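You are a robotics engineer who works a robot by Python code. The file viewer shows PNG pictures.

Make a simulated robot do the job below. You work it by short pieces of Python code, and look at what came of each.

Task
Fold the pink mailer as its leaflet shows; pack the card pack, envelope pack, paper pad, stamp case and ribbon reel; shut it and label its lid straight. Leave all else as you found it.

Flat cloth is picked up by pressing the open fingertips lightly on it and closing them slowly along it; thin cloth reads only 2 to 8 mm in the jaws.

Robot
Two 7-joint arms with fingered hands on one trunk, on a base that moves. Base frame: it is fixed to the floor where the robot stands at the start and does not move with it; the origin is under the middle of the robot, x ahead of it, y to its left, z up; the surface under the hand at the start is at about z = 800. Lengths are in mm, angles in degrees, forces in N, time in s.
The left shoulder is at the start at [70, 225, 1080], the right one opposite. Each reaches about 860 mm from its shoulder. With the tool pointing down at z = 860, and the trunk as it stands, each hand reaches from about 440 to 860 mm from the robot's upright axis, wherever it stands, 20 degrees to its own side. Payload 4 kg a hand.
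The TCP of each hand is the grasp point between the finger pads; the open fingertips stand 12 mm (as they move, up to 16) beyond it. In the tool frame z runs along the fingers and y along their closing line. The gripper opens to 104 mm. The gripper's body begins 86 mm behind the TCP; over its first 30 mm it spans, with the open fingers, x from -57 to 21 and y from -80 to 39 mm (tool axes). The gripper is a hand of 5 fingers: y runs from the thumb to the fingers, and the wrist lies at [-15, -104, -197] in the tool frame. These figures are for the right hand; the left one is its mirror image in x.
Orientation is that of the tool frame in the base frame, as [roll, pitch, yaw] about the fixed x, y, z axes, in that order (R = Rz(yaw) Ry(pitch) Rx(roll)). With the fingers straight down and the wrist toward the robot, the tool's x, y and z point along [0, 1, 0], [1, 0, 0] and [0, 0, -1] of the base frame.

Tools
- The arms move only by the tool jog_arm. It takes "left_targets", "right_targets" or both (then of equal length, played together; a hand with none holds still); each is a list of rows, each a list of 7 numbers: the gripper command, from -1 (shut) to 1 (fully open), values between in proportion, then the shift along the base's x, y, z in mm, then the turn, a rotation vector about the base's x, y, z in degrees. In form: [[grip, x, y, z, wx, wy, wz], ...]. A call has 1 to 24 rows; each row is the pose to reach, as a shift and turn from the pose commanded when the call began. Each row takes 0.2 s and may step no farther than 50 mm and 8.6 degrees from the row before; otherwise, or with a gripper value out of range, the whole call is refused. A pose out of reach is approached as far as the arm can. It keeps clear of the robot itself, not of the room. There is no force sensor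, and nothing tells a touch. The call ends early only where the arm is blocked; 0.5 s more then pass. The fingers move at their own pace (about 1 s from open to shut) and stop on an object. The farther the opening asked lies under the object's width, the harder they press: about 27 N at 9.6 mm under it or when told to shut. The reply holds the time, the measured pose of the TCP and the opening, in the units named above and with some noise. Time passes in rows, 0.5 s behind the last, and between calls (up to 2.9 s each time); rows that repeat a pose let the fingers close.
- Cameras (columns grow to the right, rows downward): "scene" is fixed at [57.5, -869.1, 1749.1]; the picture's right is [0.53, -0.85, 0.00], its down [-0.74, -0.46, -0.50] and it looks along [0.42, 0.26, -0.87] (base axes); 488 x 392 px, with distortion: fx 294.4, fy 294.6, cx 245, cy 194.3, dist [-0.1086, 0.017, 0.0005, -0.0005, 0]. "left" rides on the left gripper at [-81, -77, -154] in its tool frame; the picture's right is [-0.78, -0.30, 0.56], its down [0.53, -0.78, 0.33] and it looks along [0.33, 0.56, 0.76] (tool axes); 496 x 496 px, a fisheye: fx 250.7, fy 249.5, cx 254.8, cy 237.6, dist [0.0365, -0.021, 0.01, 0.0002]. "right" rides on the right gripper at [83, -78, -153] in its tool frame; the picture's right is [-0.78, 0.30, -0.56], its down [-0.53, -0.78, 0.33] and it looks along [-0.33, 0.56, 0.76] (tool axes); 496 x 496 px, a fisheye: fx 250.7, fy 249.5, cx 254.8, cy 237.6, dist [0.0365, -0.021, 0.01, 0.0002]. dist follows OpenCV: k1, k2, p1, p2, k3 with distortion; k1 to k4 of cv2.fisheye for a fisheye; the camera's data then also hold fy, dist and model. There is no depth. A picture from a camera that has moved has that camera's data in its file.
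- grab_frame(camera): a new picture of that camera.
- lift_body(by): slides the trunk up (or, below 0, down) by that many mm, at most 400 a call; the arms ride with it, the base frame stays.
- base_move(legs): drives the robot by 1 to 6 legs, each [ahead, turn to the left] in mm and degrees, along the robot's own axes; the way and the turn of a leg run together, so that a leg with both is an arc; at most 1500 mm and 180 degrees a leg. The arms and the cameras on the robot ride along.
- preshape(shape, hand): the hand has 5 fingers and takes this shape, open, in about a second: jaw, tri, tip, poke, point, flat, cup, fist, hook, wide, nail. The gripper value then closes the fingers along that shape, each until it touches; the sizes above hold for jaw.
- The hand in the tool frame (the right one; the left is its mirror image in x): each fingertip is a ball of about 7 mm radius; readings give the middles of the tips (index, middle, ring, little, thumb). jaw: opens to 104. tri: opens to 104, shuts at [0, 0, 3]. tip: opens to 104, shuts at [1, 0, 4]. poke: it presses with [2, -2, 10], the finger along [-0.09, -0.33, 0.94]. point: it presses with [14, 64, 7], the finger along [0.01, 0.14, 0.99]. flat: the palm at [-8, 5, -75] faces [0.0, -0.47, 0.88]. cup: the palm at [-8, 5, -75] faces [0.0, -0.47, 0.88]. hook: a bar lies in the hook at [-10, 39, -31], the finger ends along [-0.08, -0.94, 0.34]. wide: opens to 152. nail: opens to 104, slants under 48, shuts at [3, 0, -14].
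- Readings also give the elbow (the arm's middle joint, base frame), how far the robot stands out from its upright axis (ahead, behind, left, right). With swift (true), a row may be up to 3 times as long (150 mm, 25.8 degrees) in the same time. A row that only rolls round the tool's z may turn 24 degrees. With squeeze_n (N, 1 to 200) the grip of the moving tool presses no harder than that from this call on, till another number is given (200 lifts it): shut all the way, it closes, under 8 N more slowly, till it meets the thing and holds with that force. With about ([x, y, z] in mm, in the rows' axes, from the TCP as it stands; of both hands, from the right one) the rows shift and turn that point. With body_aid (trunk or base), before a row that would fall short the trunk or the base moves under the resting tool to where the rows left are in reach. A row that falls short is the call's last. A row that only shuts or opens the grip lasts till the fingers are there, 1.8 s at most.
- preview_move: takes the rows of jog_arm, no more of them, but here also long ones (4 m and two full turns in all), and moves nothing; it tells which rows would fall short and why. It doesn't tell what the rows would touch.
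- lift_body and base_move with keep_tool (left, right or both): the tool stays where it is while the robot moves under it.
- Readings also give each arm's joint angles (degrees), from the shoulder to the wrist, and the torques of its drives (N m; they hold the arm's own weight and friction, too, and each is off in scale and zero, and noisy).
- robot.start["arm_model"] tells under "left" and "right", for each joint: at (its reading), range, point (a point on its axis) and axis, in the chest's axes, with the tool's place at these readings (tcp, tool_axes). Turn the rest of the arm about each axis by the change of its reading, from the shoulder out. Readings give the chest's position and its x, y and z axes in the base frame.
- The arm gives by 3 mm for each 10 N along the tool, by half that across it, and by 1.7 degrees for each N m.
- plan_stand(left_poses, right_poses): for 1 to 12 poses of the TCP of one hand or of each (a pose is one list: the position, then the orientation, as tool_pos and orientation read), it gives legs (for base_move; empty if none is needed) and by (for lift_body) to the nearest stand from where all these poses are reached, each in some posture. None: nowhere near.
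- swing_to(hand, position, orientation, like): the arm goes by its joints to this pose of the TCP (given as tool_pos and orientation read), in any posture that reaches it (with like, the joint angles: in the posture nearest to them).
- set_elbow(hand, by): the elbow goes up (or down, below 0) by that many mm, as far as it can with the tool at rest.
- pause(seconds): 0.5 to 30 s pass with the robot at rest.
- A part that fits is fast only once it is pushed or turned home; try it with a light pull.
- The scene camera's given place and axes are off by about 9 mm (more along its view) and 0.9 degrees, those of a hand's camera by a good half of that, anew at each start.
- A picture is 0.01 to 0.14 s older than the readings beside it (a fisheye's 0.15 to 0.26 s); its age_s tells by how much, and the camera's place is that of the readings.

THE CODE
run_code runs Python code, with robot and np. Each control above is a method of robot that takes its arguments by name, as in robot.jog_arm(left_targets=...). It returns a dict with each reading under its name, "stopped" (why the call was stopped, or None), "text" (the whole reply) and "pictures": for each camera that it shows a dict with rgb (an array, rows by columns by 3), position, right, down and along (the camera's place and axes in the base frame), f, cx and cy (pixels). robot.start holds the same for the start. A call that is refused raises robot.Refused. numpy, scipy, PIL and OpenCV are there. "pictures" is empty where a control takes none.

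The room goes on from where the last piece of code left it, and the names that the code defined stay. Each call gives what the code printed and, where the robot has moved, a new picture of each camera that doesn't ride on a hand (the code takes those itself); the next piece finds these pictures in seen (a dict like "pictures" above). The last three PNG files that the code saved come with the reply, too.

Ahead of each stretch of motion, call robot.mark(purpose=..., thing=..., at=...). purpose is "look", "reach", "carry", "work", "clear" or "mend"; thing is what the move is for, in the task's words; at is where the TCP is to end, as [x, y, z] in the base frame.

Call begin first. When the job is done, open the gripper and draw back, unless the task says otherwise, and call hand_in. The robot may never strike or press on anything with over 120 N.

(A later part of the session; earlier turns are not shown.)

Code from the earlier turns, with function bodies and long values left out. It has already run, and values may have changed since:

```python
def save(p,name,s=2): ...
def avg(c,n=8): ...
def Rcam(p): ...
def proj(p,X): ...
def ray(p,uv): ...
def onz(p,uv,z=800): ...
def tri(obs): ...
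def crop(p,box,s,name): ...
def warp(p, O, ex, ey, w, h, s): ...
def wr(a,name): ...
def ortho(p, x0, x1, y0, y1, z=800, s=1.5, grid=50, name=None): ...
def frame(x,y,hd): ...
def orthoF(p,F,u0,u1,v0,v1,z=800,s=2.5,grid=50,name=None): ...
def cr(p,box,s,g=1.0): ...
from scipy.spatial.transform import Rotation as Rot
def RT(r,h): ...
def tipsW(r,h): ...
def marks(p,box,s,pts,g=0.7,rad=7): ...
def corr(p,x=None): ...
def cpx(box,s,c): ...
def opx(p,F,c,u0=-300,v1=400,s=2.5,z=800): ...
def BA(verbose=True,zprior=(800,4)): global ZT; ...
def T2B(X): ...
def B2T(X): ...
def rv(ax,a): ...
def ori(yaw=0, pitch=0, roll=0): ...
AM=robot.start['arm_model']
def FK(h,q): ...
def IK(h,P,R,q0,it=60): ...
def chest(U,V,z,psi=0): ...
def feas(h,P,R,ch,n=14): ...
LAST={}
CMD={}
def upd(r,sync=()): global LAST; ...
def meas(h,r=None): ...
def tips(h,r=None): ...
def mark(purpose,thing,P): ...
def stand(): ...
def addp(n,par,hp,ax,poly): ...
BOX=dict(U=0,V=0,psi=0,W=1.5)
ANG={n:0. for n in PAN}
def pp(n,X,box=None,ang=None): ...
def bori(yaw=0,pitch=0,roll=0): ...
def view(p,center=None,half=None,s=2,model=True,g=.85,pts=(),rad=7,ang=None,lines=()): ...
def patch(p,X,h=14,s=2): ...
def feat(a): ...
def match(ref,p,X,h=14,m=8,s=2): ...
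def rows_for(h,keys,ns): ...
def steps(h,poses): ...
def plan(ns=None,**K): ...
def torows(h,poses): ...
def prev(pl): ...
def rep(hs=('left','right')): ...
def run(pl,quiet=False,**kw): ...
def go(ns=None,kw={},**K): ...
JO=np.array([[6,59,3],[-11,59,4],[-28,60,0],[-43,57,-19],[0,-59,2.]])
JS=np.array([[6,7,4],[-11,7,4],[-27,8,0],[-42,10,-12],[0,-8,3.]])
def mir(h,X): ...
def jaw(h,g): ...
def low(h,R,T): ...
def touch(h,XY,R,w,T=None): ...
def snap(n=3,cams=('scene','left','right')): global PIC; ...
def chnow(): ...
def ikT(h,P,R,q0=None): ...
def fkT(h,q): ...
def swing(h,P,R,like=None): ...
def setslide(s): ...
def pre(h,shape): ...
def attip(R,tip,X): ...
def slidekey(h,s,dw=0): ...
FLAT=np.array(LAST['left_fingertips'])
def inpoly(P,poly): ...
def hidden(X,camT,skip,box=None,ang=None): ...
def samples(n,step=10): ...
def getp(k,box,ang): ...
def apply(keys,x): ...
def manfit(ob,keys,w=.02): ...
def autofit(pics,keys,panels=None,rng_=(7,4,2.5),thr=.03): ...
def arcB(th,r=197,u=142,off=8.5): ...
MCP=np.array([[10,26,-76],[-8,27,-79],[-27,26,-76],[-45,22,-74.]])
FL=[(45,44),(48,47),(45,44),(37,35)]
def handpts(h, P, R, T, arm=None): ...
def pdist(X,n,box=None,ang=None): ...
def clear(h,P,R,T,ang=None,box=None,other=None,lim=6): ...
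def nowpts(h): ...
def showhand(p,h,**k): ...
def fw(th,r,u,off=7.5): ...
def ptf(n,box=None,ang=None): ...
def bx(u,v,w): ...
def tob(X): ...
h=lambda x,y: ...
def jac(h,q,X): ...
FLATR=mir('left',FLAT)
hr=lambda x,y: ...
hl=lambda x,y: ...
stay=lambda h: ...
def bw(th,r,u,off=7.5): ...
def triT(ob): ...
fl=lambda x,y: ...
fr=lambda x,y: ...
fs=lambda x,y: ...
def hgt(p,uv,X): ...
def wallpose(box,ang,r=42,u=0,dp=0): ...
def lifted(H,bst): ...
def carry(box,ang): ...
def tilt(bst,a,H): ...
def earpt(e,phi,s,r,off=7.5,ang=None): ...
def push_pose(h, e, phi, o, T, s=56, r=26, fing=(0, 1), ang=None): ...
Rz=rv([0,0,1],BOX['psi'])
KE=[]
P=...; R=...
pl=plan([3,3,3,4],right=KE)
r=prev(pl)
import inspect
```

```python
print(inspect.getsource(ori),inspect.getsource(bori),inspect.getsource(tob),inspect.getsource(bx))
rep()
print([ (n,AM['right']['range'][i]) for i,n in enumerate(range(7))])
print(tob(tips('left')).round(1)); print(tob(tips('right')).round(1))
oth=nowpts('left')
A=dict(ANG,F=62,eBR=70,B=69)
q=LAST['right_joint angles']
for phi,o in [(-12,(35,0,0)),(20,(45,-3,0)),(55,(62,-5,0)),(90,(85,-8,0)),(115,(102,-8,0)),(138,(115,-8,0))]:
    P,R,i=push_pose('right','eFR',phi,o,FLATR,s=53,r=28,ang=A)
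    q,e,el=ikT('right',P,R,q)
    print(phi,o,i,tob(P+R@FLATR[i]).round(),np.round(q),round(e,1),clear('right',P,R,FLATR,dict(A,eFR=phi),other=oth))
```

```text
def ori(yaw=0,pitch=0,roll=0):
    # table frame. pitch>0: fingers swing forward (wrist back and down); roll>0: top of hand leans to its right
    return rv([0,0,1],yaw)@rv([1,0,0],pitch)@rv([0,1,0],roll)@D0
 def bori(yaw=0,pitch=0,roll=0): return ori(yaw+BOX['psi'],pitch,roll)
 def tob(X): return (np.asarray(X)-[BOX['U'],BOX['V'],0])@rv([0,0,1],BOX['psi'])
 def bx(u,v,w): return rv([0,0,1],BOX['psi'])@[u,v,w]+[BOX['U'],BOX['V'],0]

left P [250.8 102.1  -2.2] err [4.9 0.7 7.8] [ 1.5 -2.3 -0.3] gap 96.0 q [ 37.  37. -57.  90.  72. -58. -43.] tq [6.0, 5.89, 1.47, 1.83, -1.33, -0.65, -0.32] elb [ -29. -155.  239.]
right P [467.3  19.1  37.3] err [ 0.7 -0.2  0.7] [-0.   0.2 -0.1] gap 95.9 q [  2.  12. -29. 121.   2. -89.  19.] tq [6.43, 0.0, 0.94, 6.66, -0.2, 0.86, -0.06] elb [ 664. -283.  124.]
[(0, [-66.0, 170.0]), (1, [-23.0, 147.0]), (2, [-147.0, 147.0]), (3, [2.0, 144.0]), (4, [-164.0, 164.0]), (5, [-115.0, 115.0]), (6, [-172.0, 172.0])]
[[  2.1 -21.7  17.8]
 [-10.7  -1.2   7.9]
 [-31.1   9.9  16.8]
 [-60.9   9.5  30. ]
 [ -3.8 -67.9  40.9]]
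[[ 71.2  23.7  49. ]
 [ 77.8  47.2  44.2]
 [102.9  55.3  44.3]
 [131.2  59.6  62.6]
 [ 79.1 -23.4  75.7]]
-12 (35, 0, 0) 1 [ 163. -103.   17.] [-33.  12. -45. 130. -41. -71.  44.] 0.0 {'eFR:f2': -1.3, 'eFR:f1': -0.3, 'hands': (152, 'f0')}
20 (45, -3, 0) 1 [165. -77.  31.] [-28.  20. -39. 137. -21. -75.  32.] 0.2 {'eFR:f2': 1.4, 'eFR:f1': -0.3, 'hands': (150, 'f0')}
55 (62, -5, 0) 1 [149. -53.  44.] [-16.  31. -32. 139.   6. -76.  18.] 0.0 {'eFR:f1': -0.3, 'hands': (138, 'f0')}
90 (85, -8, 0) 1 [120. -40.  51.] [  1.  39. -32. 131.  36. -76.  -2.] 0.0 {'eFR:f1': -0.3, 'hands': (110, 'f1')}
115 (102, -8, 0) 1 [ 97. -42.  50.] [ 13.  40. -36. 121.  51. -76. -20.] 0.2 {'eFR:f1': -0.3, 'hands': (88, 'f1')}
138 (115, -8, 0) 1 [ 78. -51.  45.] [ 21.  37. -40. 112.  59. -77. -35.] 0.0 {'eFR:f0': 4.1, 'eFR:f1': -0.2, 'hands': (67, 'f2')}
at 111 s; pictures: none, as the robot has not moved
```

```python
Tm=FLATR[1]
def tp(u,v,w,o,T=Tm):
    R=bori(*o); return (attip(R,T,bx(u,v,w)),R,1.)
P0,R0,_=push_pose('right','eFR',-18,(35,-4,0),FLATR,s=53,r=28,ang=A)
K=[tp(112,22,60,(46,-8,0)),tp(158,-25,88,(42,-8,0)),tp(180,-112,92,(38,-8,0)),tp(174,-130,52,(36,-6,0)),(P0,R0,1.)]
pl=plan([2,2,3,2,2],right=K)
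q=LAST['right_joint angles']
for P,R,g in pl['right']:
    q,e,el=ikT('right',P,R,q); print(tob(P+R@Tm).round(),np.round(q),round(e,1),clear('right',P,R,FLATR,dict(A),other=oth,lim=9))
prev(pl)
```

```text
[93. 36. 49.] [ -1.  13. -29. 125.   1. -91.  20.] 0.3 {'eBR:f2': -2.6, 'eBR:f3': 4.7, 'hands': (84, 'f0')}
[112.  22.  60.] [ -4.  13. -29. 131.  -0. -93.  21.] 0.0 {'eBR:f2': -7.8, 'hands': (100, 'f0')}
[135.   0.  76.] [ -8.  14. -30. 137.  -4. -97.  23.] 0.0 {'hands': (125, 'f0')}
[158. -25.  88.] [ -12.   14.  -33.  143.   -9. -100.   26.] 1.2 {'hands': (148, 'f0')}
[173. -55.  90.] [ -17.   14.  -38.  143.  -16. -100.   29.] 25.4 {'hands': (161, 'f0')}
[179. -89.  92.] [-22.  14. -46. 143. -25. -99.  32.] 35.5 {'hands': (173, 'f0')}
[ 180. -112.   92.] [-24.  12. -52. 143. -32. -99.  34.] 31.8 {'hands': (179, 'f0')}
[ 176. -124.   77.] [-26.  13. -54. 143. -36. -95.  38.] 7.4 {'hands': (176, 'f0')}
[ 174. -130.   52.] [-28.  14. -54. 139. -38. -89.  43.] 0.0 {'hands': (173, 'f0')}
[ 168. -120.   30.] [-27.  15. -53. 135. -37. -84.  46.] 0.0 {'hands': (162, 'f0')}
[ 161. -108.   15.] [-25.  15. -51. 131. -35. -81.  48.] 0.0 {'eFR:f2': 8.4, 'hands': (152, 'f0')}
11 rows: right hand would fall short: row 5, 6, 7, 8, 9, 10, 11 (row 5: joint 4 at its end (1 is at the shoulder); short by 24.0 mm and 1.0 degrees; another posture of the arm reaches the last pose; with body_aid the robot looks for a place from which the rows are in reach)
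right fingertips at the last pose, as now bent (base frame): [[272.0, -499.0, 820.0], [276.0, -524.0, 816.0], [260.0, -541.0, 815.0], [236.0, -559.0, 833.0], [241.0, -462.0, 845.0]]
at 111 s; pictures: scene
```

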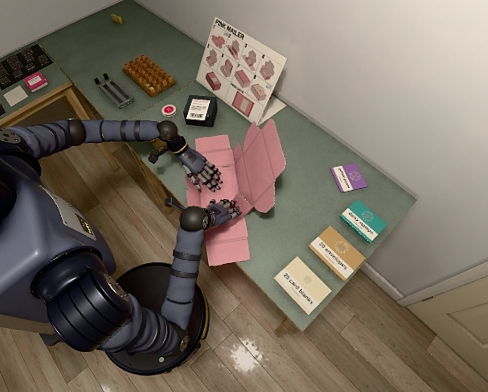

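```python
P0,R0,_=push_pose('right','eFR',-18,(30,4,0),FLATR,s=53,r=28,ang=A)
K=[tp(112,12,56,(44,-4,0)),tp(156,-30,84,(34,6,0)),tp(178,-110,86,(26,10,0)),tp(174,-130,50,(28,8,0)),(P0,R0,1.)]
pl=plan([2,2,3,2,2],right=K)
q=LAST['right_joint angles']
for P,R,g in pl['right']:
    q,e,el=ikT('right',P,R,q); print(tob(P+R@Tm).round(),np.round(q),round(e,1),clear('right',P,R,FLATR,dict(A),other=oth,lim=9))
r=prev(pl)
```

```text
[93. 31. 48.] [ -3.  13. -30. 126.  -1. -89.  21.] 0.0 {'eBR:f2': -0.5, 'eBR:f3': 3.1, 'hands': (81, 'f0')}
[112.  12.  56.] [ -8.  13. -32. 131.  -7. -87.  25.] 0.0 {'eBR:f2': -3.4, 'hands': (97, 'f0')}
[134.  -8.  71.] [-17.  14. -35. 136. -19. -82.  31.] 0.1 {'hands': (121, 'f0')}
[156. -30.  84.] [-25.  13. -40. 138. -33. -76.  38.] 0.1 {'hands': (142, 'f0')}
[169. -57.  87.] [-31.  12. -45. 137. -46. -73.  44.] 0.0 {'hands': (153, 'f0')}
[176. -88.  88.] [-37.   9. -49. 135. -57. -72.  51.] 0.0 {'hands': (163, 'f0')}
[ 178. -110.   86.] [-39.   8. -53. 133. -64. -71.  55.] 0.0 {'hands': (170, 'f0')}
[ 177. -124.   72.] [-40.   8. -53. 130. -65. -70.  57.] 0.0 {'hands': (171, 'f0')}
[ 174. -130.   50.] [-39.   9. -52. 128. -63. -68.  58.] 0.0 {'hands': (170, 'f0')}
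[ 167. -120.   30.] [-37.   9. -50. 126. -57. -68.  56.] 0.0 {'hands': (159, 'f0')}
[ 161. -108.   15.] [-34.   9. -48. 125. -51. -68.  53.] 0.0 {'hands': (150, 'f0')}
11 rows: right hand would fall short: row 5, 6, 7, 8 (row 5: the arm would meet the robot's body; short by 16.0 mm and 2.0 degrees; another posture of the arm reaches the last pose; with body_aid the robot looks for a place from which the rows are in reach)
right fingertips at the last pose, as now bent (base frame): [[274.0, -499.0, 819.0], [276.0, -524.0, 815.0], [258.0, -540.0, 814.0], [231.0, -555.0, 828.0], [243.0, -458.0, 838.0]]
at 111 s; pictures: scene
```

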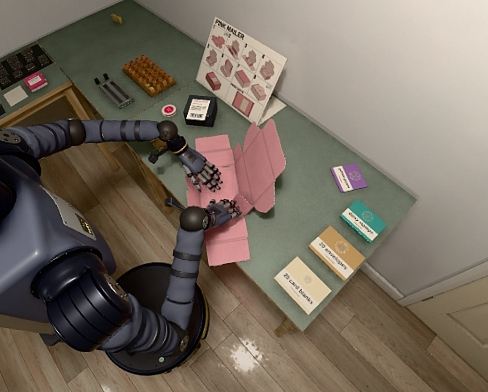

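```python
P0,R0,_=push_pose('right','eFR',-18,(38,-2,0),FLATR,s=53,r=28,ang=A)
K=[tp(112,8,46,(48,-6,0)),tp(175,-30,36,(48,-3,0)),tp(203,-85,26,(46,-2,0)),tp(192,-118,20,(42,-2,0)),(P0,R0,1.)]
pl=plan([2,2,2,1,2],right=K)
q=LAST['right_joint angles']
for P,R,g in pl['right']:
    q,e,el=ikT('right',P,R,q); print(tob(P+R@Tm).round(),np.round(q),round(e,1),clear('right',P,R,FLATR,dict(A),other=oth,lim=9))
r=prev(pl)
```

```text
[92. 29. 44.] [ -2.  13. -29. 125.   1. -88.  20.] 0.0 {'eBR:f2': -0.4, 'eBR:f3': 2.6, 'hands': (79, 'f0')}
[112.   8.  46.] [ -8.  15. -30. 130.  -2. -87.  21.] 0.0 {'eBR:f2': -4.1, 'hands': (94, 'f0')}
[144.  -9.  43.] [-16.  20. -30. 135.  -4. -81.  23.] 0.0 {'hands': (125, 'f0')}
[175. -30.  36.] [-25.  24. -29. 138.  -7. -74.  25.] 0.1 {'eFR:th': 2.0, 'hands': (157, 'f0')}
[191. -58.  31.] [-32.  25. -31. 140. -14. -69.  28.] 0.0 {'eFR:f0': 1.7, 'hands': (175, 'f0')}
[203. -85.  26.] [-38.  23. -33. 140. -21. -65.  31.] 0.0 {'hands': (189, 'f0')}
[ 192. -118.   20.] [-42.  16. -39. 137. -34. -65.  34.] 0.1 {'hands': (187, 'f0')}
[ 174. -116.   17.] [-40.  11. -40. 134. -37. -66.  34.] 0.0 {'hands': (169, 'f0')}
[ 161. -108.   15.] [-37.   7. -40. 132. -37. -68.  34.] 0.0 {'eFR:f2': 7.5, 'hands': (153, 'f0')}
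9 rows: every row is in reach
right fingertips at the last pose, as now bent (base frame): [[271.0, -499.0, 820.0], [276.0, -524.0, 815.0], [260.0, -542.0, 815.0], [237.0, -561.0, 832.0], [237.0, -463.0, 843.0]]
at 111 s; pictures: scene
```

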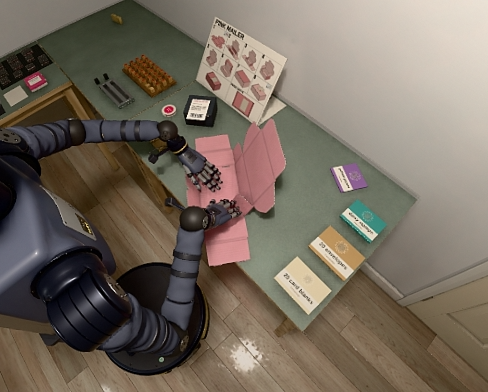

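```python
K=[tp(114,8,47,(48,-6,0)),tp(186,-26,38,(50,-3,0)),tp(211,-85,26,(47,-2,0)),tp(195,-122,20,(42,-2,0)),(P0,R0,1.)]
pl=plan([2,2,2,1,2],right=K)
r=robot.preview_move(right_targets=torows('right',pl['right'])); print(r['text'][:200])
if 'every row' in r['text']:
    mark('reach','pink mailer front right ear',P0); run(pl)
    ANG.update(eBR=70,B=69)
    snap()
    wr(np.hstack([view(PIC['left']),view(PIC['right'])]),'a.png')
```

```text
every row is in reach
right fingertips at the last pose, as now bent (base frame): [[271.0, -499.0, 820.0], [276.0, -524.0, 815.0], [260.0, -542.0, 815.0], [237.0, -561.0, 832.0], [237.0, -463.0, 843.
left P [249.2 102.2  -5.3] err [3.3 0.8 4.7] [ 1.  -1.7 -0.2] gap 96.0 q [ 37.  37. -57.  89.  71. -59. -42.] tq [8.17, 3.58, 2.23, 3.49, -0.91, -0.39, -0.32] elb [ -28. -152.  237.]
right P [ 430.8 -154.8   -0.3] err [-0.4 -0.3  1.6] [ 0.2 -0.1  0.2] gap 95.9 q [-34.  11. -43. 131. -37. -70.  38.] tq [-2.48, -0.71, -1.88, 6.91, -0.42, 0.66, -0.03] elb [ 661. -484.  170.]
left box (0, 0, 496, 496) s 2
right box (0, 0, 496, 496) s 2
at 113 s; pictures: scene, a.png
```

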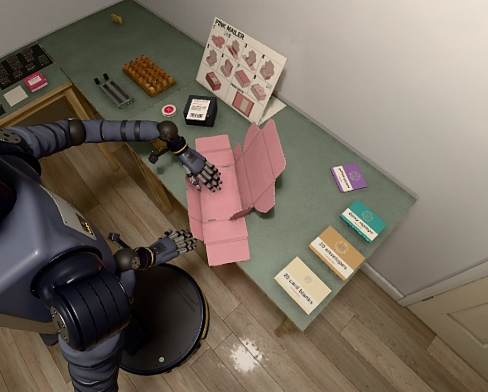

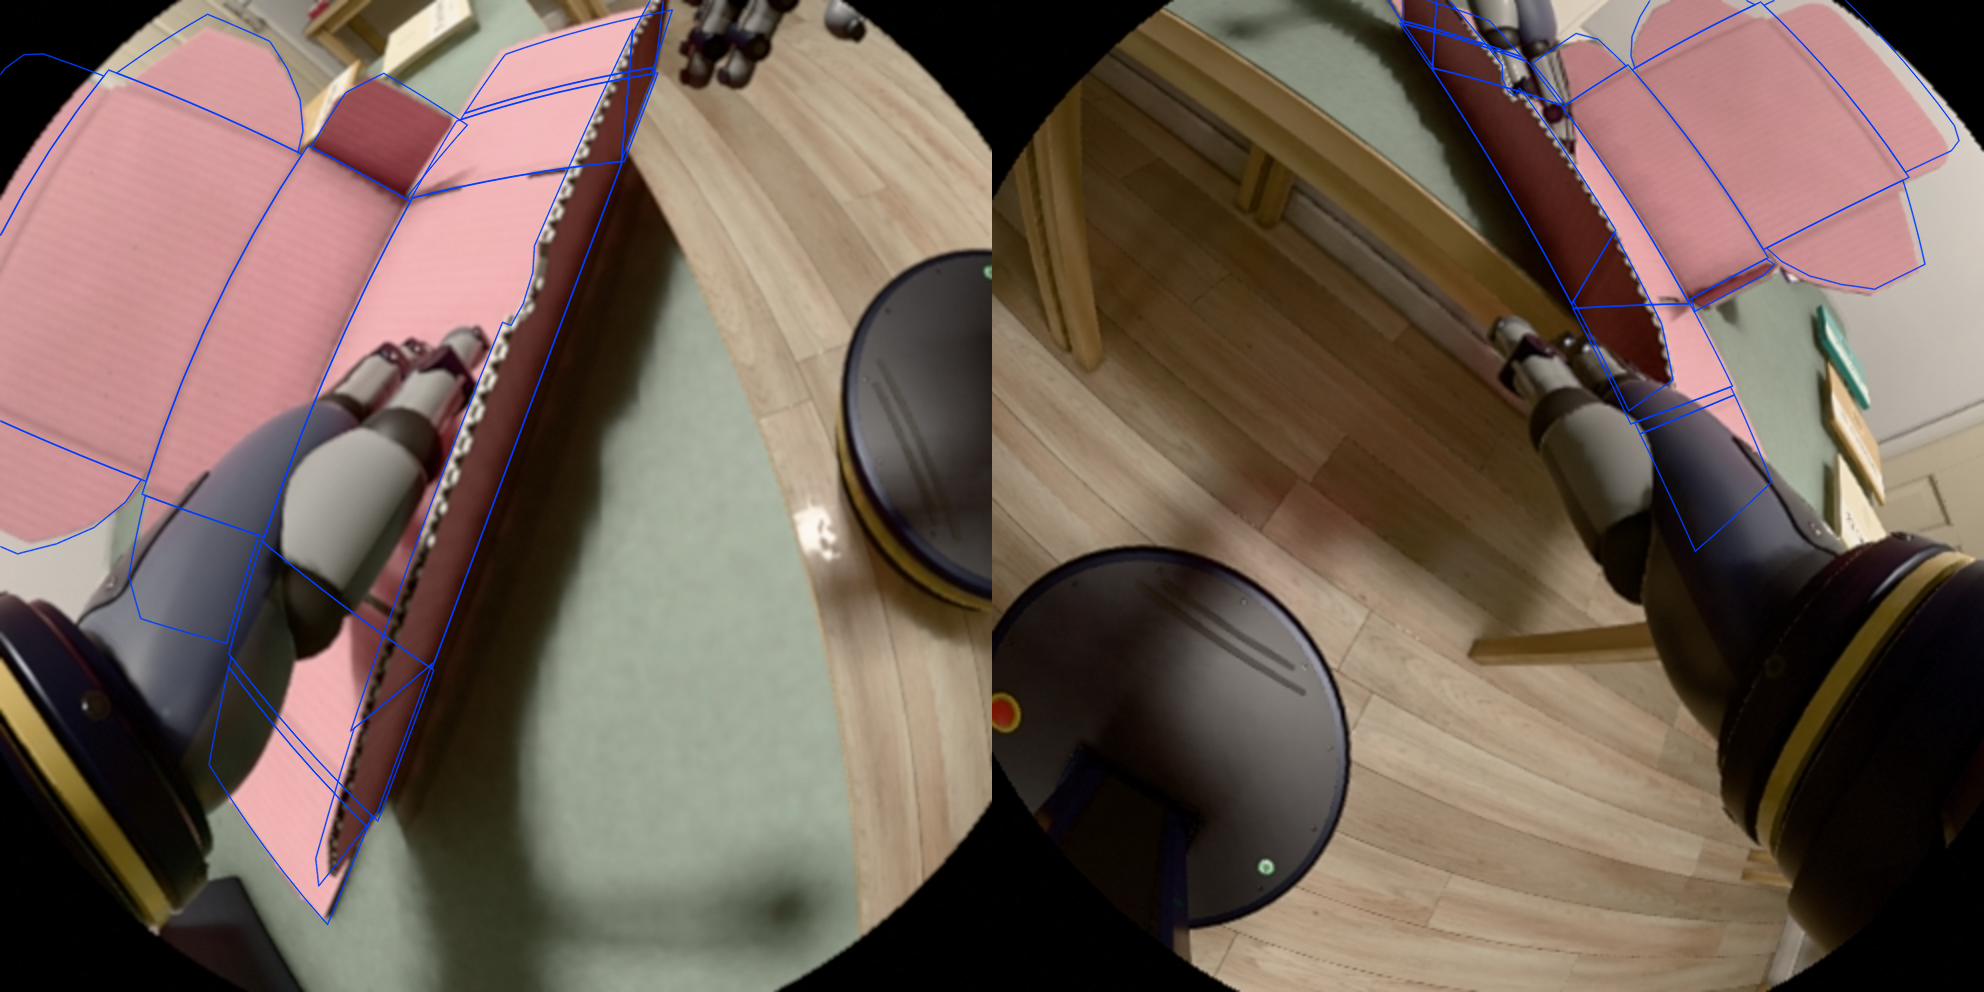

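```python
A=dict(ANG,F=62)
K=[]
for phi,o in [(20,(46,-4,0)),(55,(62,-6,0)),(90,(85,-8,0)),(115,(102,-8,0)),(137,(115,-8,0))]:
    P,R,i=push_pose('right','eFR',phi,o,FLATR,s=53,r=28,ang=A); K.append((P,R,1.))
pl=plan([3,2,3,2,2],right=K)
r=robot.preview_move(right_targets=torows('right',pl['right'])); print(r['text'][:200])
if 'every row' in r['text']:
    mark('work','pink mailer front right ear',K[-1][0]); run(pl)
    ANG.update(eFR=135)
    snap()
    wr(np.hstack([view(PIC['left']),view(PIC['right'])]),'a.png')
    print(tob(tips('right')).round(1))
```

```text
every row is in reach
right fingertips at the last pose, as now bent (base frame): [[351.0, -513.0, 852.0], [376.0, -514.0, 845.0], [391.0, -532.0, 847.0], [405.0, -557.0, 865.0], [310.0, -535.0, 879.
left P [249.4 102.5  -5.2] err [3.5 1.2 4.8] [ 1.  -1.9 -0.1] gap 96.0 q [ 37.  37. -57.  89.  71. -59. -42.] tq [7.69, 3.77, 1.98, 3.05, -0.94, -0.4, -0.29] elb [ -28. -152.  237.]
right P [502.   21.7  38.5] err [-0.9  1.2 -1.6] [ 0.1 -0.   0.1] gap 95.9 q [ 19.  35. -37. 112.  58. -80. -36.] tq [8.8, 3.43, 4.13, 5.37, 0.44, 0.59, 0.03] elb [ 786. -200.  195.]
left box (0, 0, 496, 496) s 2
right box (0, 0, 496, 496) s 2
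[[ 96.1 -65.2  49.6]
 [ 77.5 -49.   45.2]
 [ 78.2 -24.5  45.7]
 [ 85.3   3.2  64.1]
 [141.6 -77.   76.6]]
at 117 s; pictures: scene, a.png
```

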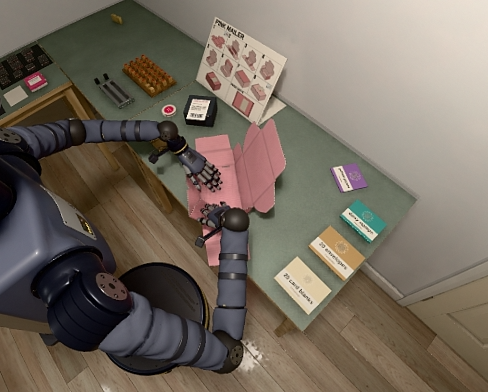

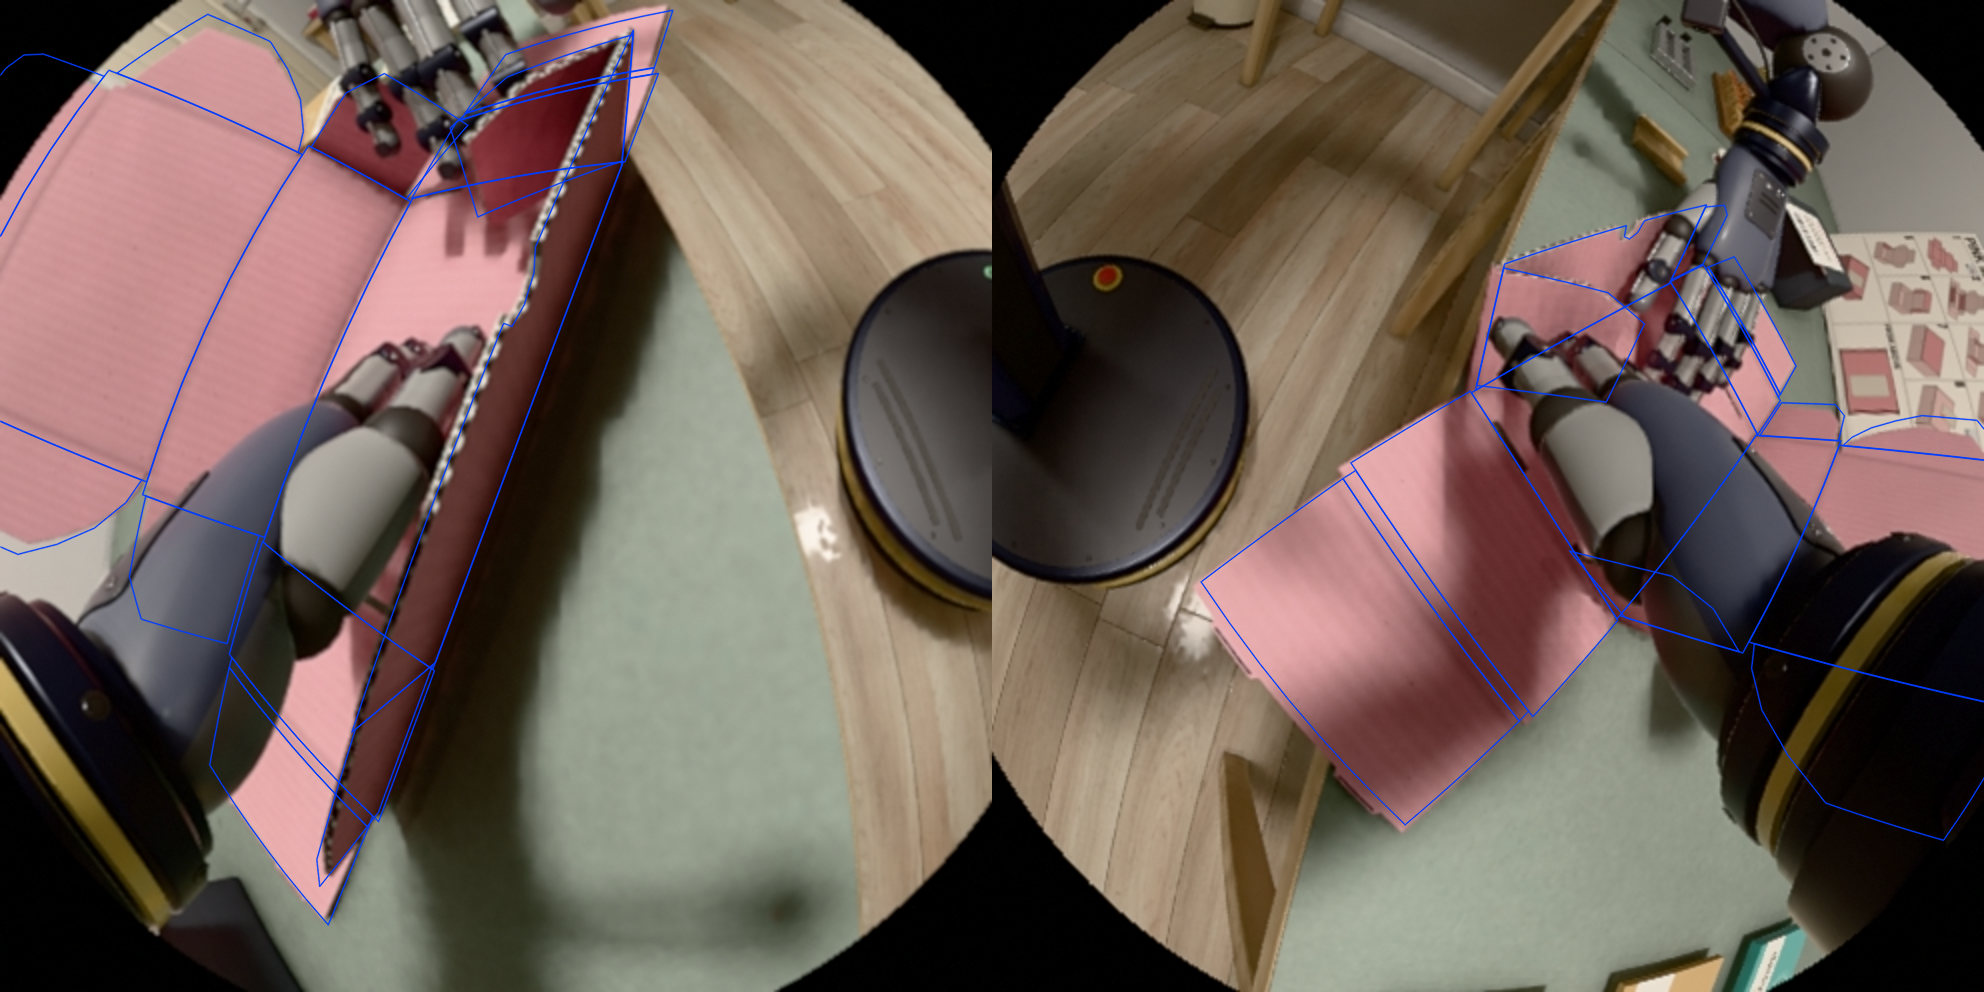

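```python
print(JO,JS,MCP,FL)
def sidept(al,d,v,off=7.5,sg=1):
    t=np.radians(al); return bx(sg*(115.5+d*np.cos(t)+off*np.sin(t)),v,1+d*np.sin(t)-off*np.cos(t))
def innerpt(be,d,v,off=7.5,sg=1,al=92,k=.5):
    n='iR' if sg>0 else 'iL'; s=n[-1]
    return pp(n,(sg*(197+d),v,-off),None,dict(ANG,**{'s'+s:al,'p'+s:be*k,'i'+s:be*(1-k)}))
A=dict(ANG,F=91,eFR=72,eBR=72)
PLp=bx(-15,-78,40); RLp=bori(0,-20,0)
ql,e,el=ikT('left',PLp,RLp); print('left',np.round(ql),e,el.round(),clear('left',PLp,RLp,jaw('left',-1),A,lim=15))
oth=handpts('left',PLp,RLp,jaw('left',-1))
q=LAST['right_joint angles']
for al,pit,g in [(-3,70,.3),(15,66,.3),(40,58,.3),(65,48,.3),(92,38,.3)]:
    R=bori(88,pit,0); T=jaw('right',g); P=attip(R,T[1],sidept(al,140,-38))
    q,e,el=ikT('right',P,R,q); print(al,tob(P).round(),np.round(q),round(e,1),el.round(),clear('right',P,R,T,dict(A,sR=al,eFR=90,eBR=90),other=oth,lim=12))
for be,d,pit,g in [(30,58,28,.3),(60,58,18,.3),(90,55,10,.3),(120,50,5,0),(150,42,0,-.4),(180,38,0,-.83)]:
    R=bori(90,pit,0); T=jaw('right',g); P=attip(R,T[1],innerpt(be,d,-30))
    q,e,el=ikT('right',P,R,q); print(be,tob(P).round(),tob(P+R@T[4]).round(),np.round(q),round(e,1),el.round(),clear('right',P,R,T,dict(A,sR=92,pR=be/2,iR=be/2,eFR=90,eBR=90),other=oth,lim=12))
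```

```text
[[  6.  59.   3.]
 [-11.  59.   4.]
 [-28.  60.   0.]
 [-43.  57. -19.]
 [  0. -59.   2.]] [[  6.   7.   4.]
 [-11.   7.   4.]
 [-27.   8.   0.]
 [-42.  10. -12.]
 [  0.  -8.   3.]] [[ 10.  26. -76.]
 [ -8.  27. -79.]
 [-27.  26. -76.]
 [-45.  22. -74.]] [(45, 44), (48, 47), (45, 44), (37, 35)]
left [ 40.  26. -59. 101.  41. -84.  24.] 0.2839893396962923 [  22. -120.  224.] {'F:f0': -7.1, 'F:th': 0.2, 'F:f3': 0.9, 'F:f2': -4.9, 'F:f1': -7.1}
-3 [272. -50. -51.] [ -18.   17.   -1.   63.  143.  -83. -139.] 0.0 [ 706. -387.  143.] {'iR:f2': -7.3, 'iR:f3': -3.1, 'iR:f0': -8.2, 'iR:f1': -7.2, 'hands': (254, 'f0')}
15 [273. -50.  -6.] [ -26.   21.    1.   82.  143.  -72. -132.] 0.2 [ 726. -427.  163.] {'iR:f2': -8.3, 'iR:f3': -0.1, 'iR:f0': -7.2, 'iR:f1': -7.3, 'hands': (239, 'f0')}
40 [252. -50.  53.] [ -33.   27.    1.  104.  137.  -53. -119.] 0.0 [ 758. -450.  190.] {'iR:f2': -3.1, 'iR:f3': 4.9, 'iR:f0': -3.0, 'iR:f1': -3.6, 'hands': (184, 'f0')}
65 [211. -50.  97.] [ -30.   40.   -8.  120.  125.  -28. -100.] 0.0 [ 817. -417.  217.] {'iR:f2': 0.9, 'iR:f3': 9.4, 'iR:f0': -0.5, 'iR:f1': -0.2, 'hands': (122, 'f0')}
92 [152. -50. 119.] [ 24.  65. -70. 127. 132.  11. -85.] 0.0 [ 895. -235.  308.] {'iR:f2': 2.1, 'iR:f0': -0.4, 'iR:f1': -0.3, 'hands': (56, 'f0')}
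30 [124. -41. 120.] [160. -41.  98.] [  64.   59. -105.  126.  163.   19. -100.] 0.2 [ 877. -143.  363.] {'iR:f2': 2.7, 'iR:f0': 0.3, 'iR:f1': -0.2, 'hands': (41, 'f0')}
60 [102. -41. 106.] [140. -41.  91.] [  94.   41. -135.  124.  163.   28.  -77.] 0.2 [808. -50. 452.] {'iR:f2': 3.5, 'iR:f0': 0.4, 'iR:f1': -0.3, 'hands': (33, 'palm')}
90 [ 93. -41.  83.] [134. -41.  73.] [ 103.   25. -146.  119.  163.   29.  -61.] 11.2 [732. -10. 500.] {'iR:f2': 3.9, 'iR:f0': 0.4, 'iR:f1': -0.3, 'hands': (29, 'f1')}
120 [ 94. -41.  60.] [127. -41.  54.] [ 104.   18. -146.  116.  163.   28.  -57.] 53.1 [694.   1. 509.] {'eFR:th': 6.5, 'sR:th': 5.3, 'pR:th': 11.4, 'iR:f2': 3.5, 'iR:f0': 0.1, 'iR:f1': -0.3, 'hands': (26, 'f1')}
150 [102. -41.  47.] [126. -41.  45.] [ 107.   13. -146.  116.  163.   26.  -53.] 97.7 [663.   5. 526.] {'eFR:th': 5.4, 'sR:th': 3.9, 'iR:f2': 2.5, 'iR:f3': 9.6, 'iR:f0': -0.1, 'iR:f1': -0.3, 'hands': (40, 'f1')}
180 [111. -41.  41.] [123. -41.  38.] [ 105.   15. -146.  116.  163.   27.  -55.] 95.5 [674.   4. 517.] {'eFR:f0': 5.0, 'eFR:th': 3.2, 'eFR:f3': 8.0, 'eFR:f2': 6.0, 'eFR:f1': 5.0, 'sR:f0': 6.7, 'sR:th': 1.5, 'sR:f3': 8.7, 'sR:f2': 7.6, 'sR:f1': 6.7, 'pR:f3': 11.6, 'iR:f0': -0.3, 'iR:th': 8.5, 'iR:f3': 1.7, 'iR:f2': 0.6, 'iR:f1': -0.3, 'hands': (57, 'f1')}
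at 117 s; pictures: none, as the robot has not moved
```

```python
def track(h,poses,q=None,n=6):
    q=LAST[h+'_joint angles'] if q is None else q; P0,R0=CMD[h]; out=[]
    for P,R,*_ in poses:
        w=Rot.from_matrix(R@R0.T).as_rotvec()
        for s in np.linspace(0,1,n+1)[1:]:
            q,e,el=ikT(h,P0+(P-P0)*s,Rot.from_rotvec(w*s).as_matrix()@R0,q)
        out.append((np.round(q),round(e,1),el.round())); P0,R0=P,R
    return out
def sidepath(p0,yaw=88,g=.3):
    K=[]; T=jaw('right',g)
    for al,pit in [(-6,p0),(15,p0-5),(40,p0-14),(65,p0-24),(92,30)]:
        R=bori(yaw,pit,0); K.append((attip(R,T[1],sidept(al,143,-38)),R,g))
    for be,d,pit,gg in [(30,58,22,.3),(60,58,15,.3),(90,55,8,.3),(120,50,4,0),(150,42,0,-.4),(180,38,0,-.83)]:
        R=bori(90,pit,0); K.append((attip(R,jaw('right',gg)[1],innerpt(be,d,-30)),R,gg))
    return K
for p0,yaw in [(70,88),(60,88),(60,70),(60,100)]:
    K=[tp(150,-35,70,(105,0,0)),tp(290,-40,70,(95,25,0))]+sidepath(p0,yaw)
    print(p0,yaw)
    for o in track('right',K): print('  ',*o)
    print(robot.preview_move(right_targets=torows('right',K))['text'][:300])
```

```text
70 88
   [ -1.  50. -22. 123.  66. -65. -36.] 0.0 [ 853. -291.  230.]
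   [-47.  46.  11. 112. 117. -46. -98.] 0.1 [ 851. -459.  282.]
   [ -17.   16.    2.   61.  140.  -86. -138.] 0.1 [ 697. -381.  139.]
   [ -27.   19.    4.   83.  139.  -72. -129.] 0.0 [ 716. -432.  161.]
   [ -34.   25.    4.  106.  132.  -53. -114.] 0.0 [ 750. -457.  189.]
   [-30.  39.  -6. 122. 116. -29. -91.] 0.0 [ 813. -421.  215.]
   [ -9.  42. -22. 132.  53. -36. -19.] 0.0 [ 823. -326.  200.]
   [  4.  36. -27. 128.  49. -52. -14.] 0.2 [ 794. -272.  180.]
   [ 11.  30. -32. 124.  43. -61. -10.] 0.1 [ 763. -237.  168.]
   [ 15.  27. -36. 119.  39. -67.  -8.] 0.1 [ 744. -217.  164.]
   [ 16.  26. -38. 116.  37. -69.  -8.] 0.0 [ 736. -212.  162.]
   [ 16.  26. -39. 114.  37. -72.  -8.] 0.0 [ 735. -209.  163.]
   [ 15.  27. -39. 115.  37. -70.  -8.] 0.0 [ 742. -217.  163.]
every row is in reach
right fingertips at the last pose, as now bent (base frame): [[422.0, -468.0, 866.0], [445.0, -478.0, 862.0], [450.0, -502.0, 861.0], [450.0, -532.0, 877.0], [373.0, -473.0, 888.0]]
60 88
   [ -1.  50. -22. 123.  66. -65. -36.] 0.0 [ 853. -291.  230.]
   [-47.  46.  11. 112. 117. -46. -98.] 0.1 [ 851. -459.  282.]
   [ -23.   18.    3.   74.  135.  -73. -132.] 0.0 [ 713. -415.  154.]
   [ -32.   23.    5.   94.  133.  -61. -122.] 0.0 [ 738. -451.  180.]
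   [ -37.   32.    2.  115.  123.  -42. -103.] 0.0 [ 787. -458.  214.]
   [-24.  58. -18. 129.  95. -13. -60.] 0.1 [ 883. -362.  276.]
   [ -9.  41. -21. 132.  54. -37. -20.] 0.0 [ 820. -328.  197.]
   [  3.  36. -26. 128.  49. -52. -14.] 0.2 [ 791. -274.  178.]
   [ 10.  30. -32. 124.  43. -62. -10.] 0.1 [ 760. -239.  166.]
   [ 14.  26. -36. 119.  39. -68.  -9.] 0.1 [ 741. -218.  162.]
   [ 15.  25. -38. 116.  37. -69.  -9.] 0.0 [ 734. -214.  160.]
   [ 16.  25. -39. 114.  36. -72.  -8.] 0.0 [ 733. -211.  161.]
   [ 14.  26. -38. 115.  37. -71.  -9.] 0.0 [ 740. -219.  162.]
every row is in reach
right fingertips at the last pose, as now bent (base frame): [[422.0, -468.0, 866.0], [445.0, -478.0, 862.0], [450.0, -502.0, 861.0], [450.0, -532.0, 877.0], [373.0, -473.0, 888.0]]
60 70
   [ -1.  50. -22. 123.  66. -65. -36.] 0.0 [ 853. -291.  230.]
   [-47.  46.  11. 112. 117. -46. -98.] 0.1 [ 851. -459.  282.]
   [ -31.    6.   10.   82.  137.  -64. -139.] 0.0 [ 648. -464.  159.]
   [ -40.    9.    9.  101.  132.  -51. -128.] 0.0 [ 666. -503.  186.]
   [ -45.   21.    2.  122.  120.  -26. -108.] 0.0 [ 729. -513.  217.]
   [ -17.   62.  -40.  136.  133.   24. -100.] 0.0 [ 891. -342.  284.]
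   [  14.   55.  -62.  138.  163.   43. -120.] 0.3 [ 866. -249.  255.]
   [  87.   53. -127.  128.  163.   24.  -87.] 0.2 [855. -96. 426.]
   [ 101.   35. -142.  124.  163.   29.  -70.] 0.3 [782. -34. 485.]
   [ 105.   22. -146.  119.  163.   28.  -59.] 34.9 [715.  -7. 516.]
   [ 105.   17. -146.  116.  163.   27.  -56.] 64.0 [685.   2. 517.]
   [ 107.   13. -146.  116.  163.   26.  -53.] 97.7 [663.   5. 526.]
   [ 105.   15. -146.  116.  163.   27.  -55.] 95.5 [674.   4. 517.]
every row is in reach
right fingertips at the last pose, as now bent (base frame): [[422.0, -468.0, 866.0], [445.0, -478.0, 862.0], [450.0, -502.0, 861.0], [450.0, -532.0, 877.0], [373.0, -473.0, 888.0]]
60 100
   [ -1.  50. -22. 123.  66. -65. -36.] 0.0 [ 853. -291.  230.]
   [-47.  46.  11. 112. 117. -46. -98.] 0.1 [ 851. -459.  282.]
   [ -16.   24.   -3.   68.  134.  -81. -129.] 0.0 [ 742. -371.  153.]
   [ -24.   29.   -0.   88.  133.  -70. -119.] 0.0 [ 770. -407.  178.]
   [ -28.   38.   -0.  108.  125.  -53. -102.] 0.0 [ 812. -414.  211.]
   [-19.  51. -11. 122. 108. -36. -73.] 0.0 [ 861. -358.  244.]
   [  2.  50. -28. 125.  80. -36. -40.] 0.0 [ 852. -283.  230.]
   [  5.  39. -30. 128.  48. -49. -11.] 0.0 [ 804. -265.  189.]
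   [ 12.  32. -34. 124.  43. -60.  -8.] 0.1 [ 772. -231.  175.]
   [ 16.  29. -38. 119.  40. -66.  -6.] 0.1 [ 752. -211.  170.]
   [ 17.  27. -40. 116.  38. -68.  -6.] 0.0 [ 744. -206.  168.]
   [ 18.  27. -42. 114.  37. -70.  -6.] 0.0 [ 743. -203.  169.]
   [ 16.  28. -41. 115.  37. -69.  -6.] 0.0 [ 750. -210.  169.]
every row is in reach
right fingertips at the last pose, as now bent (base frame): [[422.0, -468.0, 866.0], [445.0, -478.0, 862.0], [450.0, -502.0, 861.0], [450.0, -532.0, 877.0], [373.0, -473.0, 888.0]]
at 117 s; pictures: scene
```

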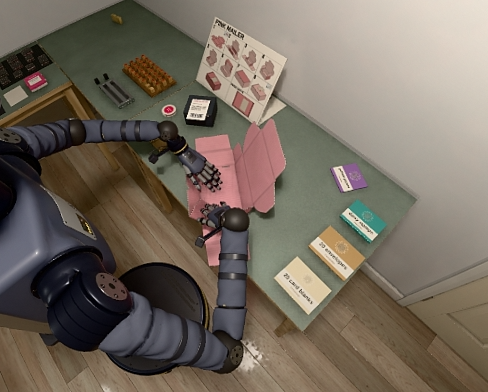

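```python
A=dict(ANG,F=69,eFR=72,eBR=72)
g=.3; Tj=jaw('right',g)
Rr0=bori(95,55,0); Pr0=attip(Rr0,Tj[1],bx(345,-40,25))
KR=[tp(140,-28,62,(108,-2,0)),tp(205,-35,85,(100,18,0)),tp(265,-40,95,(96,38,0)),(Pr0,Rr0,1.)]
PL0,RL0=CMD['left']
KL=[(PL0+[0,0,3],RL0,1.),(PL0+[0,0,52],bori(-40,-8,0),1.),(bx(-45,-82,92),bori(-18,-12,0),1.),(bx(-22,-92,100),bori(0,-15,0),1.)]
pl=plan([2,2,2,2],left=KL,right=KR)
for (P,R,g_),(P2,R2,_) in zip(pl['left'],pl['right']):
    print(tob(P).round(),clear('left',P,R,FLAT,A,lim=5),tob(P2+R2@Tm).round(),clear('right',P2,R2,FLATR,A,lim=8))
print(clear('right',Pr0,Rr0,jaw('right',1),A,lim=20),clear('left',*KL[-1][:2],jaw('left',1),A,lim=20))
r=prev(pl)
```

```text
[-77. -88.  -9.] {'base:f2': -3.8, 'base:f0': -3.0, 'base:f1': -6.8, 'F:palm': 4.1, 'F:th': -11.1, 'table:f2': -2.0, 'table:f0': -1.3, 'table:f1': -6.9} [108. -38.  53.] {'eFR:f0': -6.4, 'eFR:f1': -7.5}
[-77. -88.  -7.] {'base:f2': -1.8, 'base:f0': -1.1, 'base:f1': -6.8, 'F:th': -9.5, 'table:f2': -0.1, 'table:f0': 0.6, 'table:f1': -5.0} [140. -28.  62.] {'eFR:f1': -1.6}
[-77. -88.   4.] {'base:f1': 3.3, 'F:th': -2.5} [162. -28.  70.] {}
[-77. -88.  24.] {} [185. -32.  79.] {}
[-77. -88.  42.] {} [205. -35.  85.] {}
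[-73. -87.  57.] {} [221. -36.  89.] {}
[-65. -85.  72.] {} [235. -37.  92.] {}
[-54. -83.  84.] {} [249. -38.  94.] {}
[-45. -82.  92.] {} [265. -40.  95.] {}
[-36. -85.  96.] {} [287. -41.  95.] {}
[-28. -89.  98.] {} [311. -42.  95.] {}
[-22. -92. 100.] {} [327. -42.  93.] {}
{} {}
12 rows: every row is in reach
left fingertips at the last pose, as now bent (base frame): [[480.0, -496.0, 899.0], [503.0, -487.0, 892.0], [515.0, -467.0, 898.0], [520.0, -440.0, 915.0], [438.0, -490.0, 931.0]]
right fingertips at the last pose, as now bent (base frame): [[172.0, -674.0, 887.0], [195.0, -683.0, 894.0], [206.0, -702.0, 883.0], [206.0, -736.0, 876.0], [122.0, -684.0, 867.0]]
at 117 s; pictures: scene
```

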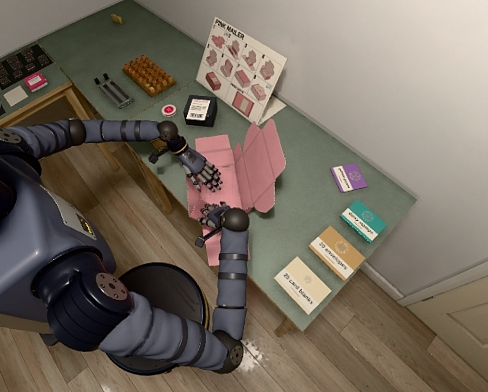

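```python
Pr0=attip(Rr0,jaw('right',1)[1],bx(305,-40,22))
KR=[tp(140,-28,62,(108,-2,0)),tp(200,-35,78,(100,18,0)),tp(250,-40,84,(96,38,0)),(Pr0,Rr0,1.)]
pl=plan([2,2,2,2],left=KL,right=KR)
print([clear('right',P2,R2,FLATR,A,lim=8) for P2,R2,_ in pl['right']],clear('right',Pr0,Rr0,jaw('right',1),A,lim=30))
mark('reach','pink mailer front wall and right side panel',KL[-1][0]); run(pl)
pre('left','jaw'); pre('right','jaw')
ANG.update(A); snap()
autofit([PIC['scene'],PIC['left'],PIC['right']],['U','V','psi','F','B'])
wr(np.hstack([view(PIC['left']),view(PIC['right'])]),'a.png')
```

```text
[{'eFR:f0': -6.1, 'eFR:f1': -7.4}, {'eFR:f1': -1.6}, {}, {}, {}, {}, {}, {}, {}, {}, {}, {}] {}
left P [288.9  67.2  99.9] err [-0.9 -0.7 -0.1] [0.1 0.3 0.2] gap 96.0 q [ 42.  33. -57. 112.  44. -86.  28.] tq [11.51, -0.12, 4.68, 5.64, -0.3, 0.81, -0.39] elb [  -9. -124.  248.]
right P [619.  -98.4 -23. ] err [ 0.7 -1.4  1. ] [ 0.1  0.2 -0.1] gap 95.9 q [ -29.   26.    8.   82.  133.  -77. -124.] tq [-0.47, 6.82, 1.92, 4.78, 0.9, -0.73, 0.03] elb [ 758. -438.  183.]
[[-6.0, 60.8, 1.6], [11.9, 64.6, 4.1], [28.5, 66.2, -1.3], [45.7, 61.4, -22.2], [-10.1, -51.1, 3.6]] 99.3
[[6.7, 60.8, 1.5], [-11.0, 62.1, 3.1], [-27.7, 64.6, -1.4], [-43.6, 58.8, -20.0], [10.5, -51.6, 3.9]] 97.8
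{'U': 360.5, 'V': 130.7, 'psi': -33.2, 'F': 63.1, 'B': 64.6} bias [ 0.1 -0.1  0.8] 385 med 0.4
left box (0, 0, 496, 496) s 2
right box (0, 0, 496, 496) s 2
at 127 s; pictures: scene, a.png
```

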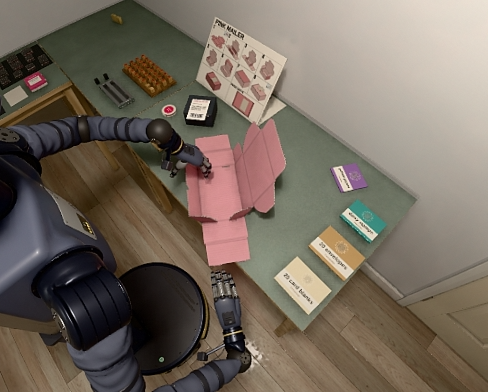

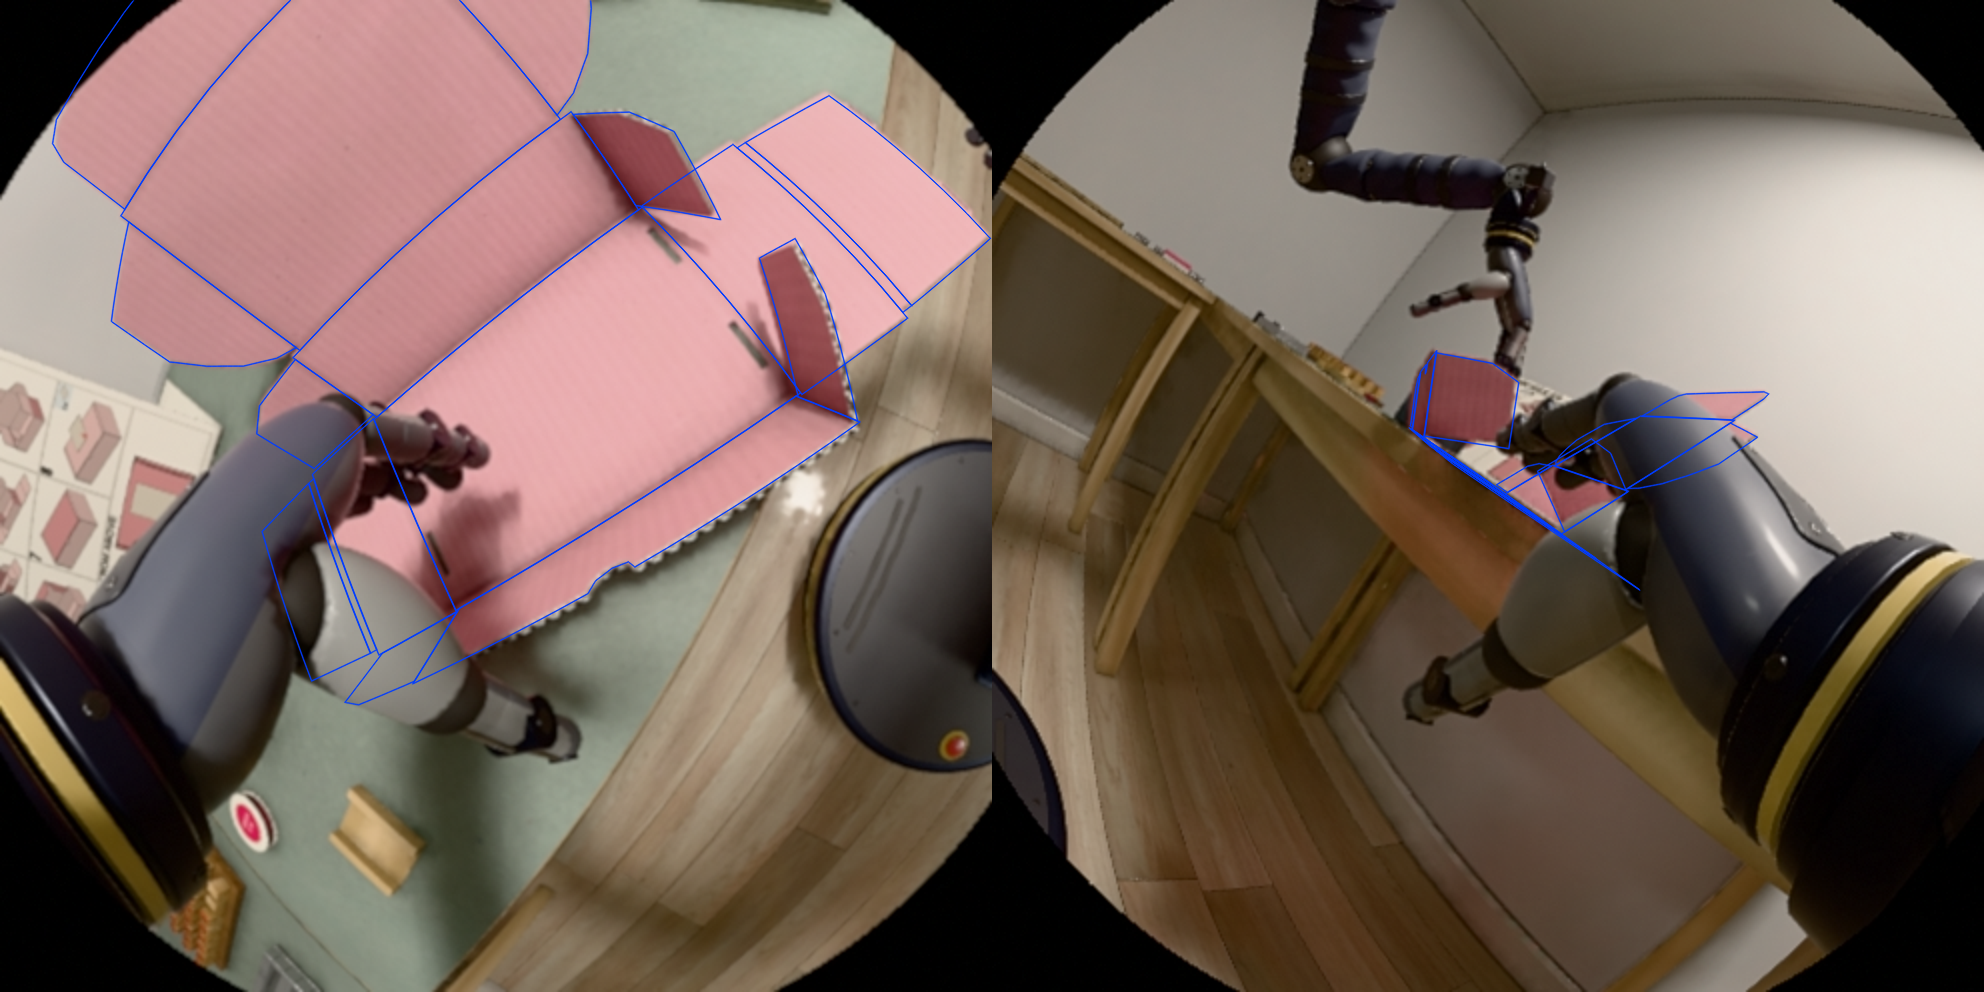

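```python
B0=dict(BOX)
Rr1=bori(95,64,0); Pr1=attip(Rr1,Tj[1],bx(256,-50,-17))
Rm=bori(95,61,0); Pm=attip(Rm,Tj[1],bx(290,-48,-13))
KL=[(bx(-22,-93,66),bori(0,-12,0),.3),(bx(-22,-89,38.5),bori(0,-13,0),.1)]
KR=[(Pm,Rm,.5),(Pr1,Rr1,.3)]
pl=plan([2,2],left=KL,right=KR)
for (P,R,g_),(P2,R2,g2) in zip(pl['left'],pl['right']):
    print(tob(P).round(),clear('left',P,R,jaw('left',g_),lim=5),clear('right',P2,R2,jaw('right',g2),lim=12))
mark('reach','pink mailer front wall',KL[-1][0]); run(pl,quiet=True)
mark('work','pink mailer front wall',bx(-22,-88,38.5))
go([3,2],left=[(bx(-22,-88,38.5),bori(0,-17,0),-1.),(bx(-22,-88,38.5),bori(0,-21,0),-1.)])
ANG.update(F=88); BOX.update(dict(zip('UV',bx(0,-14,0)[:2])))
snap()
autofit([PIC['scene'],PIC['left']],['U','V','psi','F','B'])
wr(np.hstack([view(PIC['left']),view(PIC['right'])]),'a.png')
```

```text
[-23. -92.  84.] {} {}
[-22. -93.  66.] {} {'iR:f2': 11.5, 'iR:f1': 11.3}
[-22. -91.  50.] {} {'iR:f2': 0.8, 'iR:f3': 8.0, 'iR:f0': 3.5, 'iR:f1': 1.5}
[-22. -89.  38.] {} {'iR:f2': -6.8, 'iR:f3': -0.9, 'iR:f0': -3.4, 'iR:f1': -5.2}
left P [295.3  68.5  39.6] err [ 1.5 -0.6  1.1] [ 0.3  0.1 -0.2] gap 14.5 q [ 40.  28. -61. 102.  42. -84.  25.] tq [10.27, 0.91, 4.21, 6.1, -0.1, 0.38, -0.33] elb [  13. -122.  225.]
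right P [560.5 -72.7 -50.9] err [-0.5 -1.4  1. ] [-0.   0.1  0. ] gap 67.5 q [ -18.   18.    3.   68.  133.  -84. -131.] tq [1.57, 4.72, 1.35, 4.56, 0.86, -0.94, -0.02] elb [ 712. -392.  148.]
{'U': 347.2, 'V': 143.8, 'psi': -35.2, 'F': 61.9, 'B': 64.6} bias [0.2 1.1] 260 med 0.28
left box (0, 0, 496, 496) s 2
right box (0, 0, 496, 496) s 2
at 131 s; pictures: scene, a.png
```

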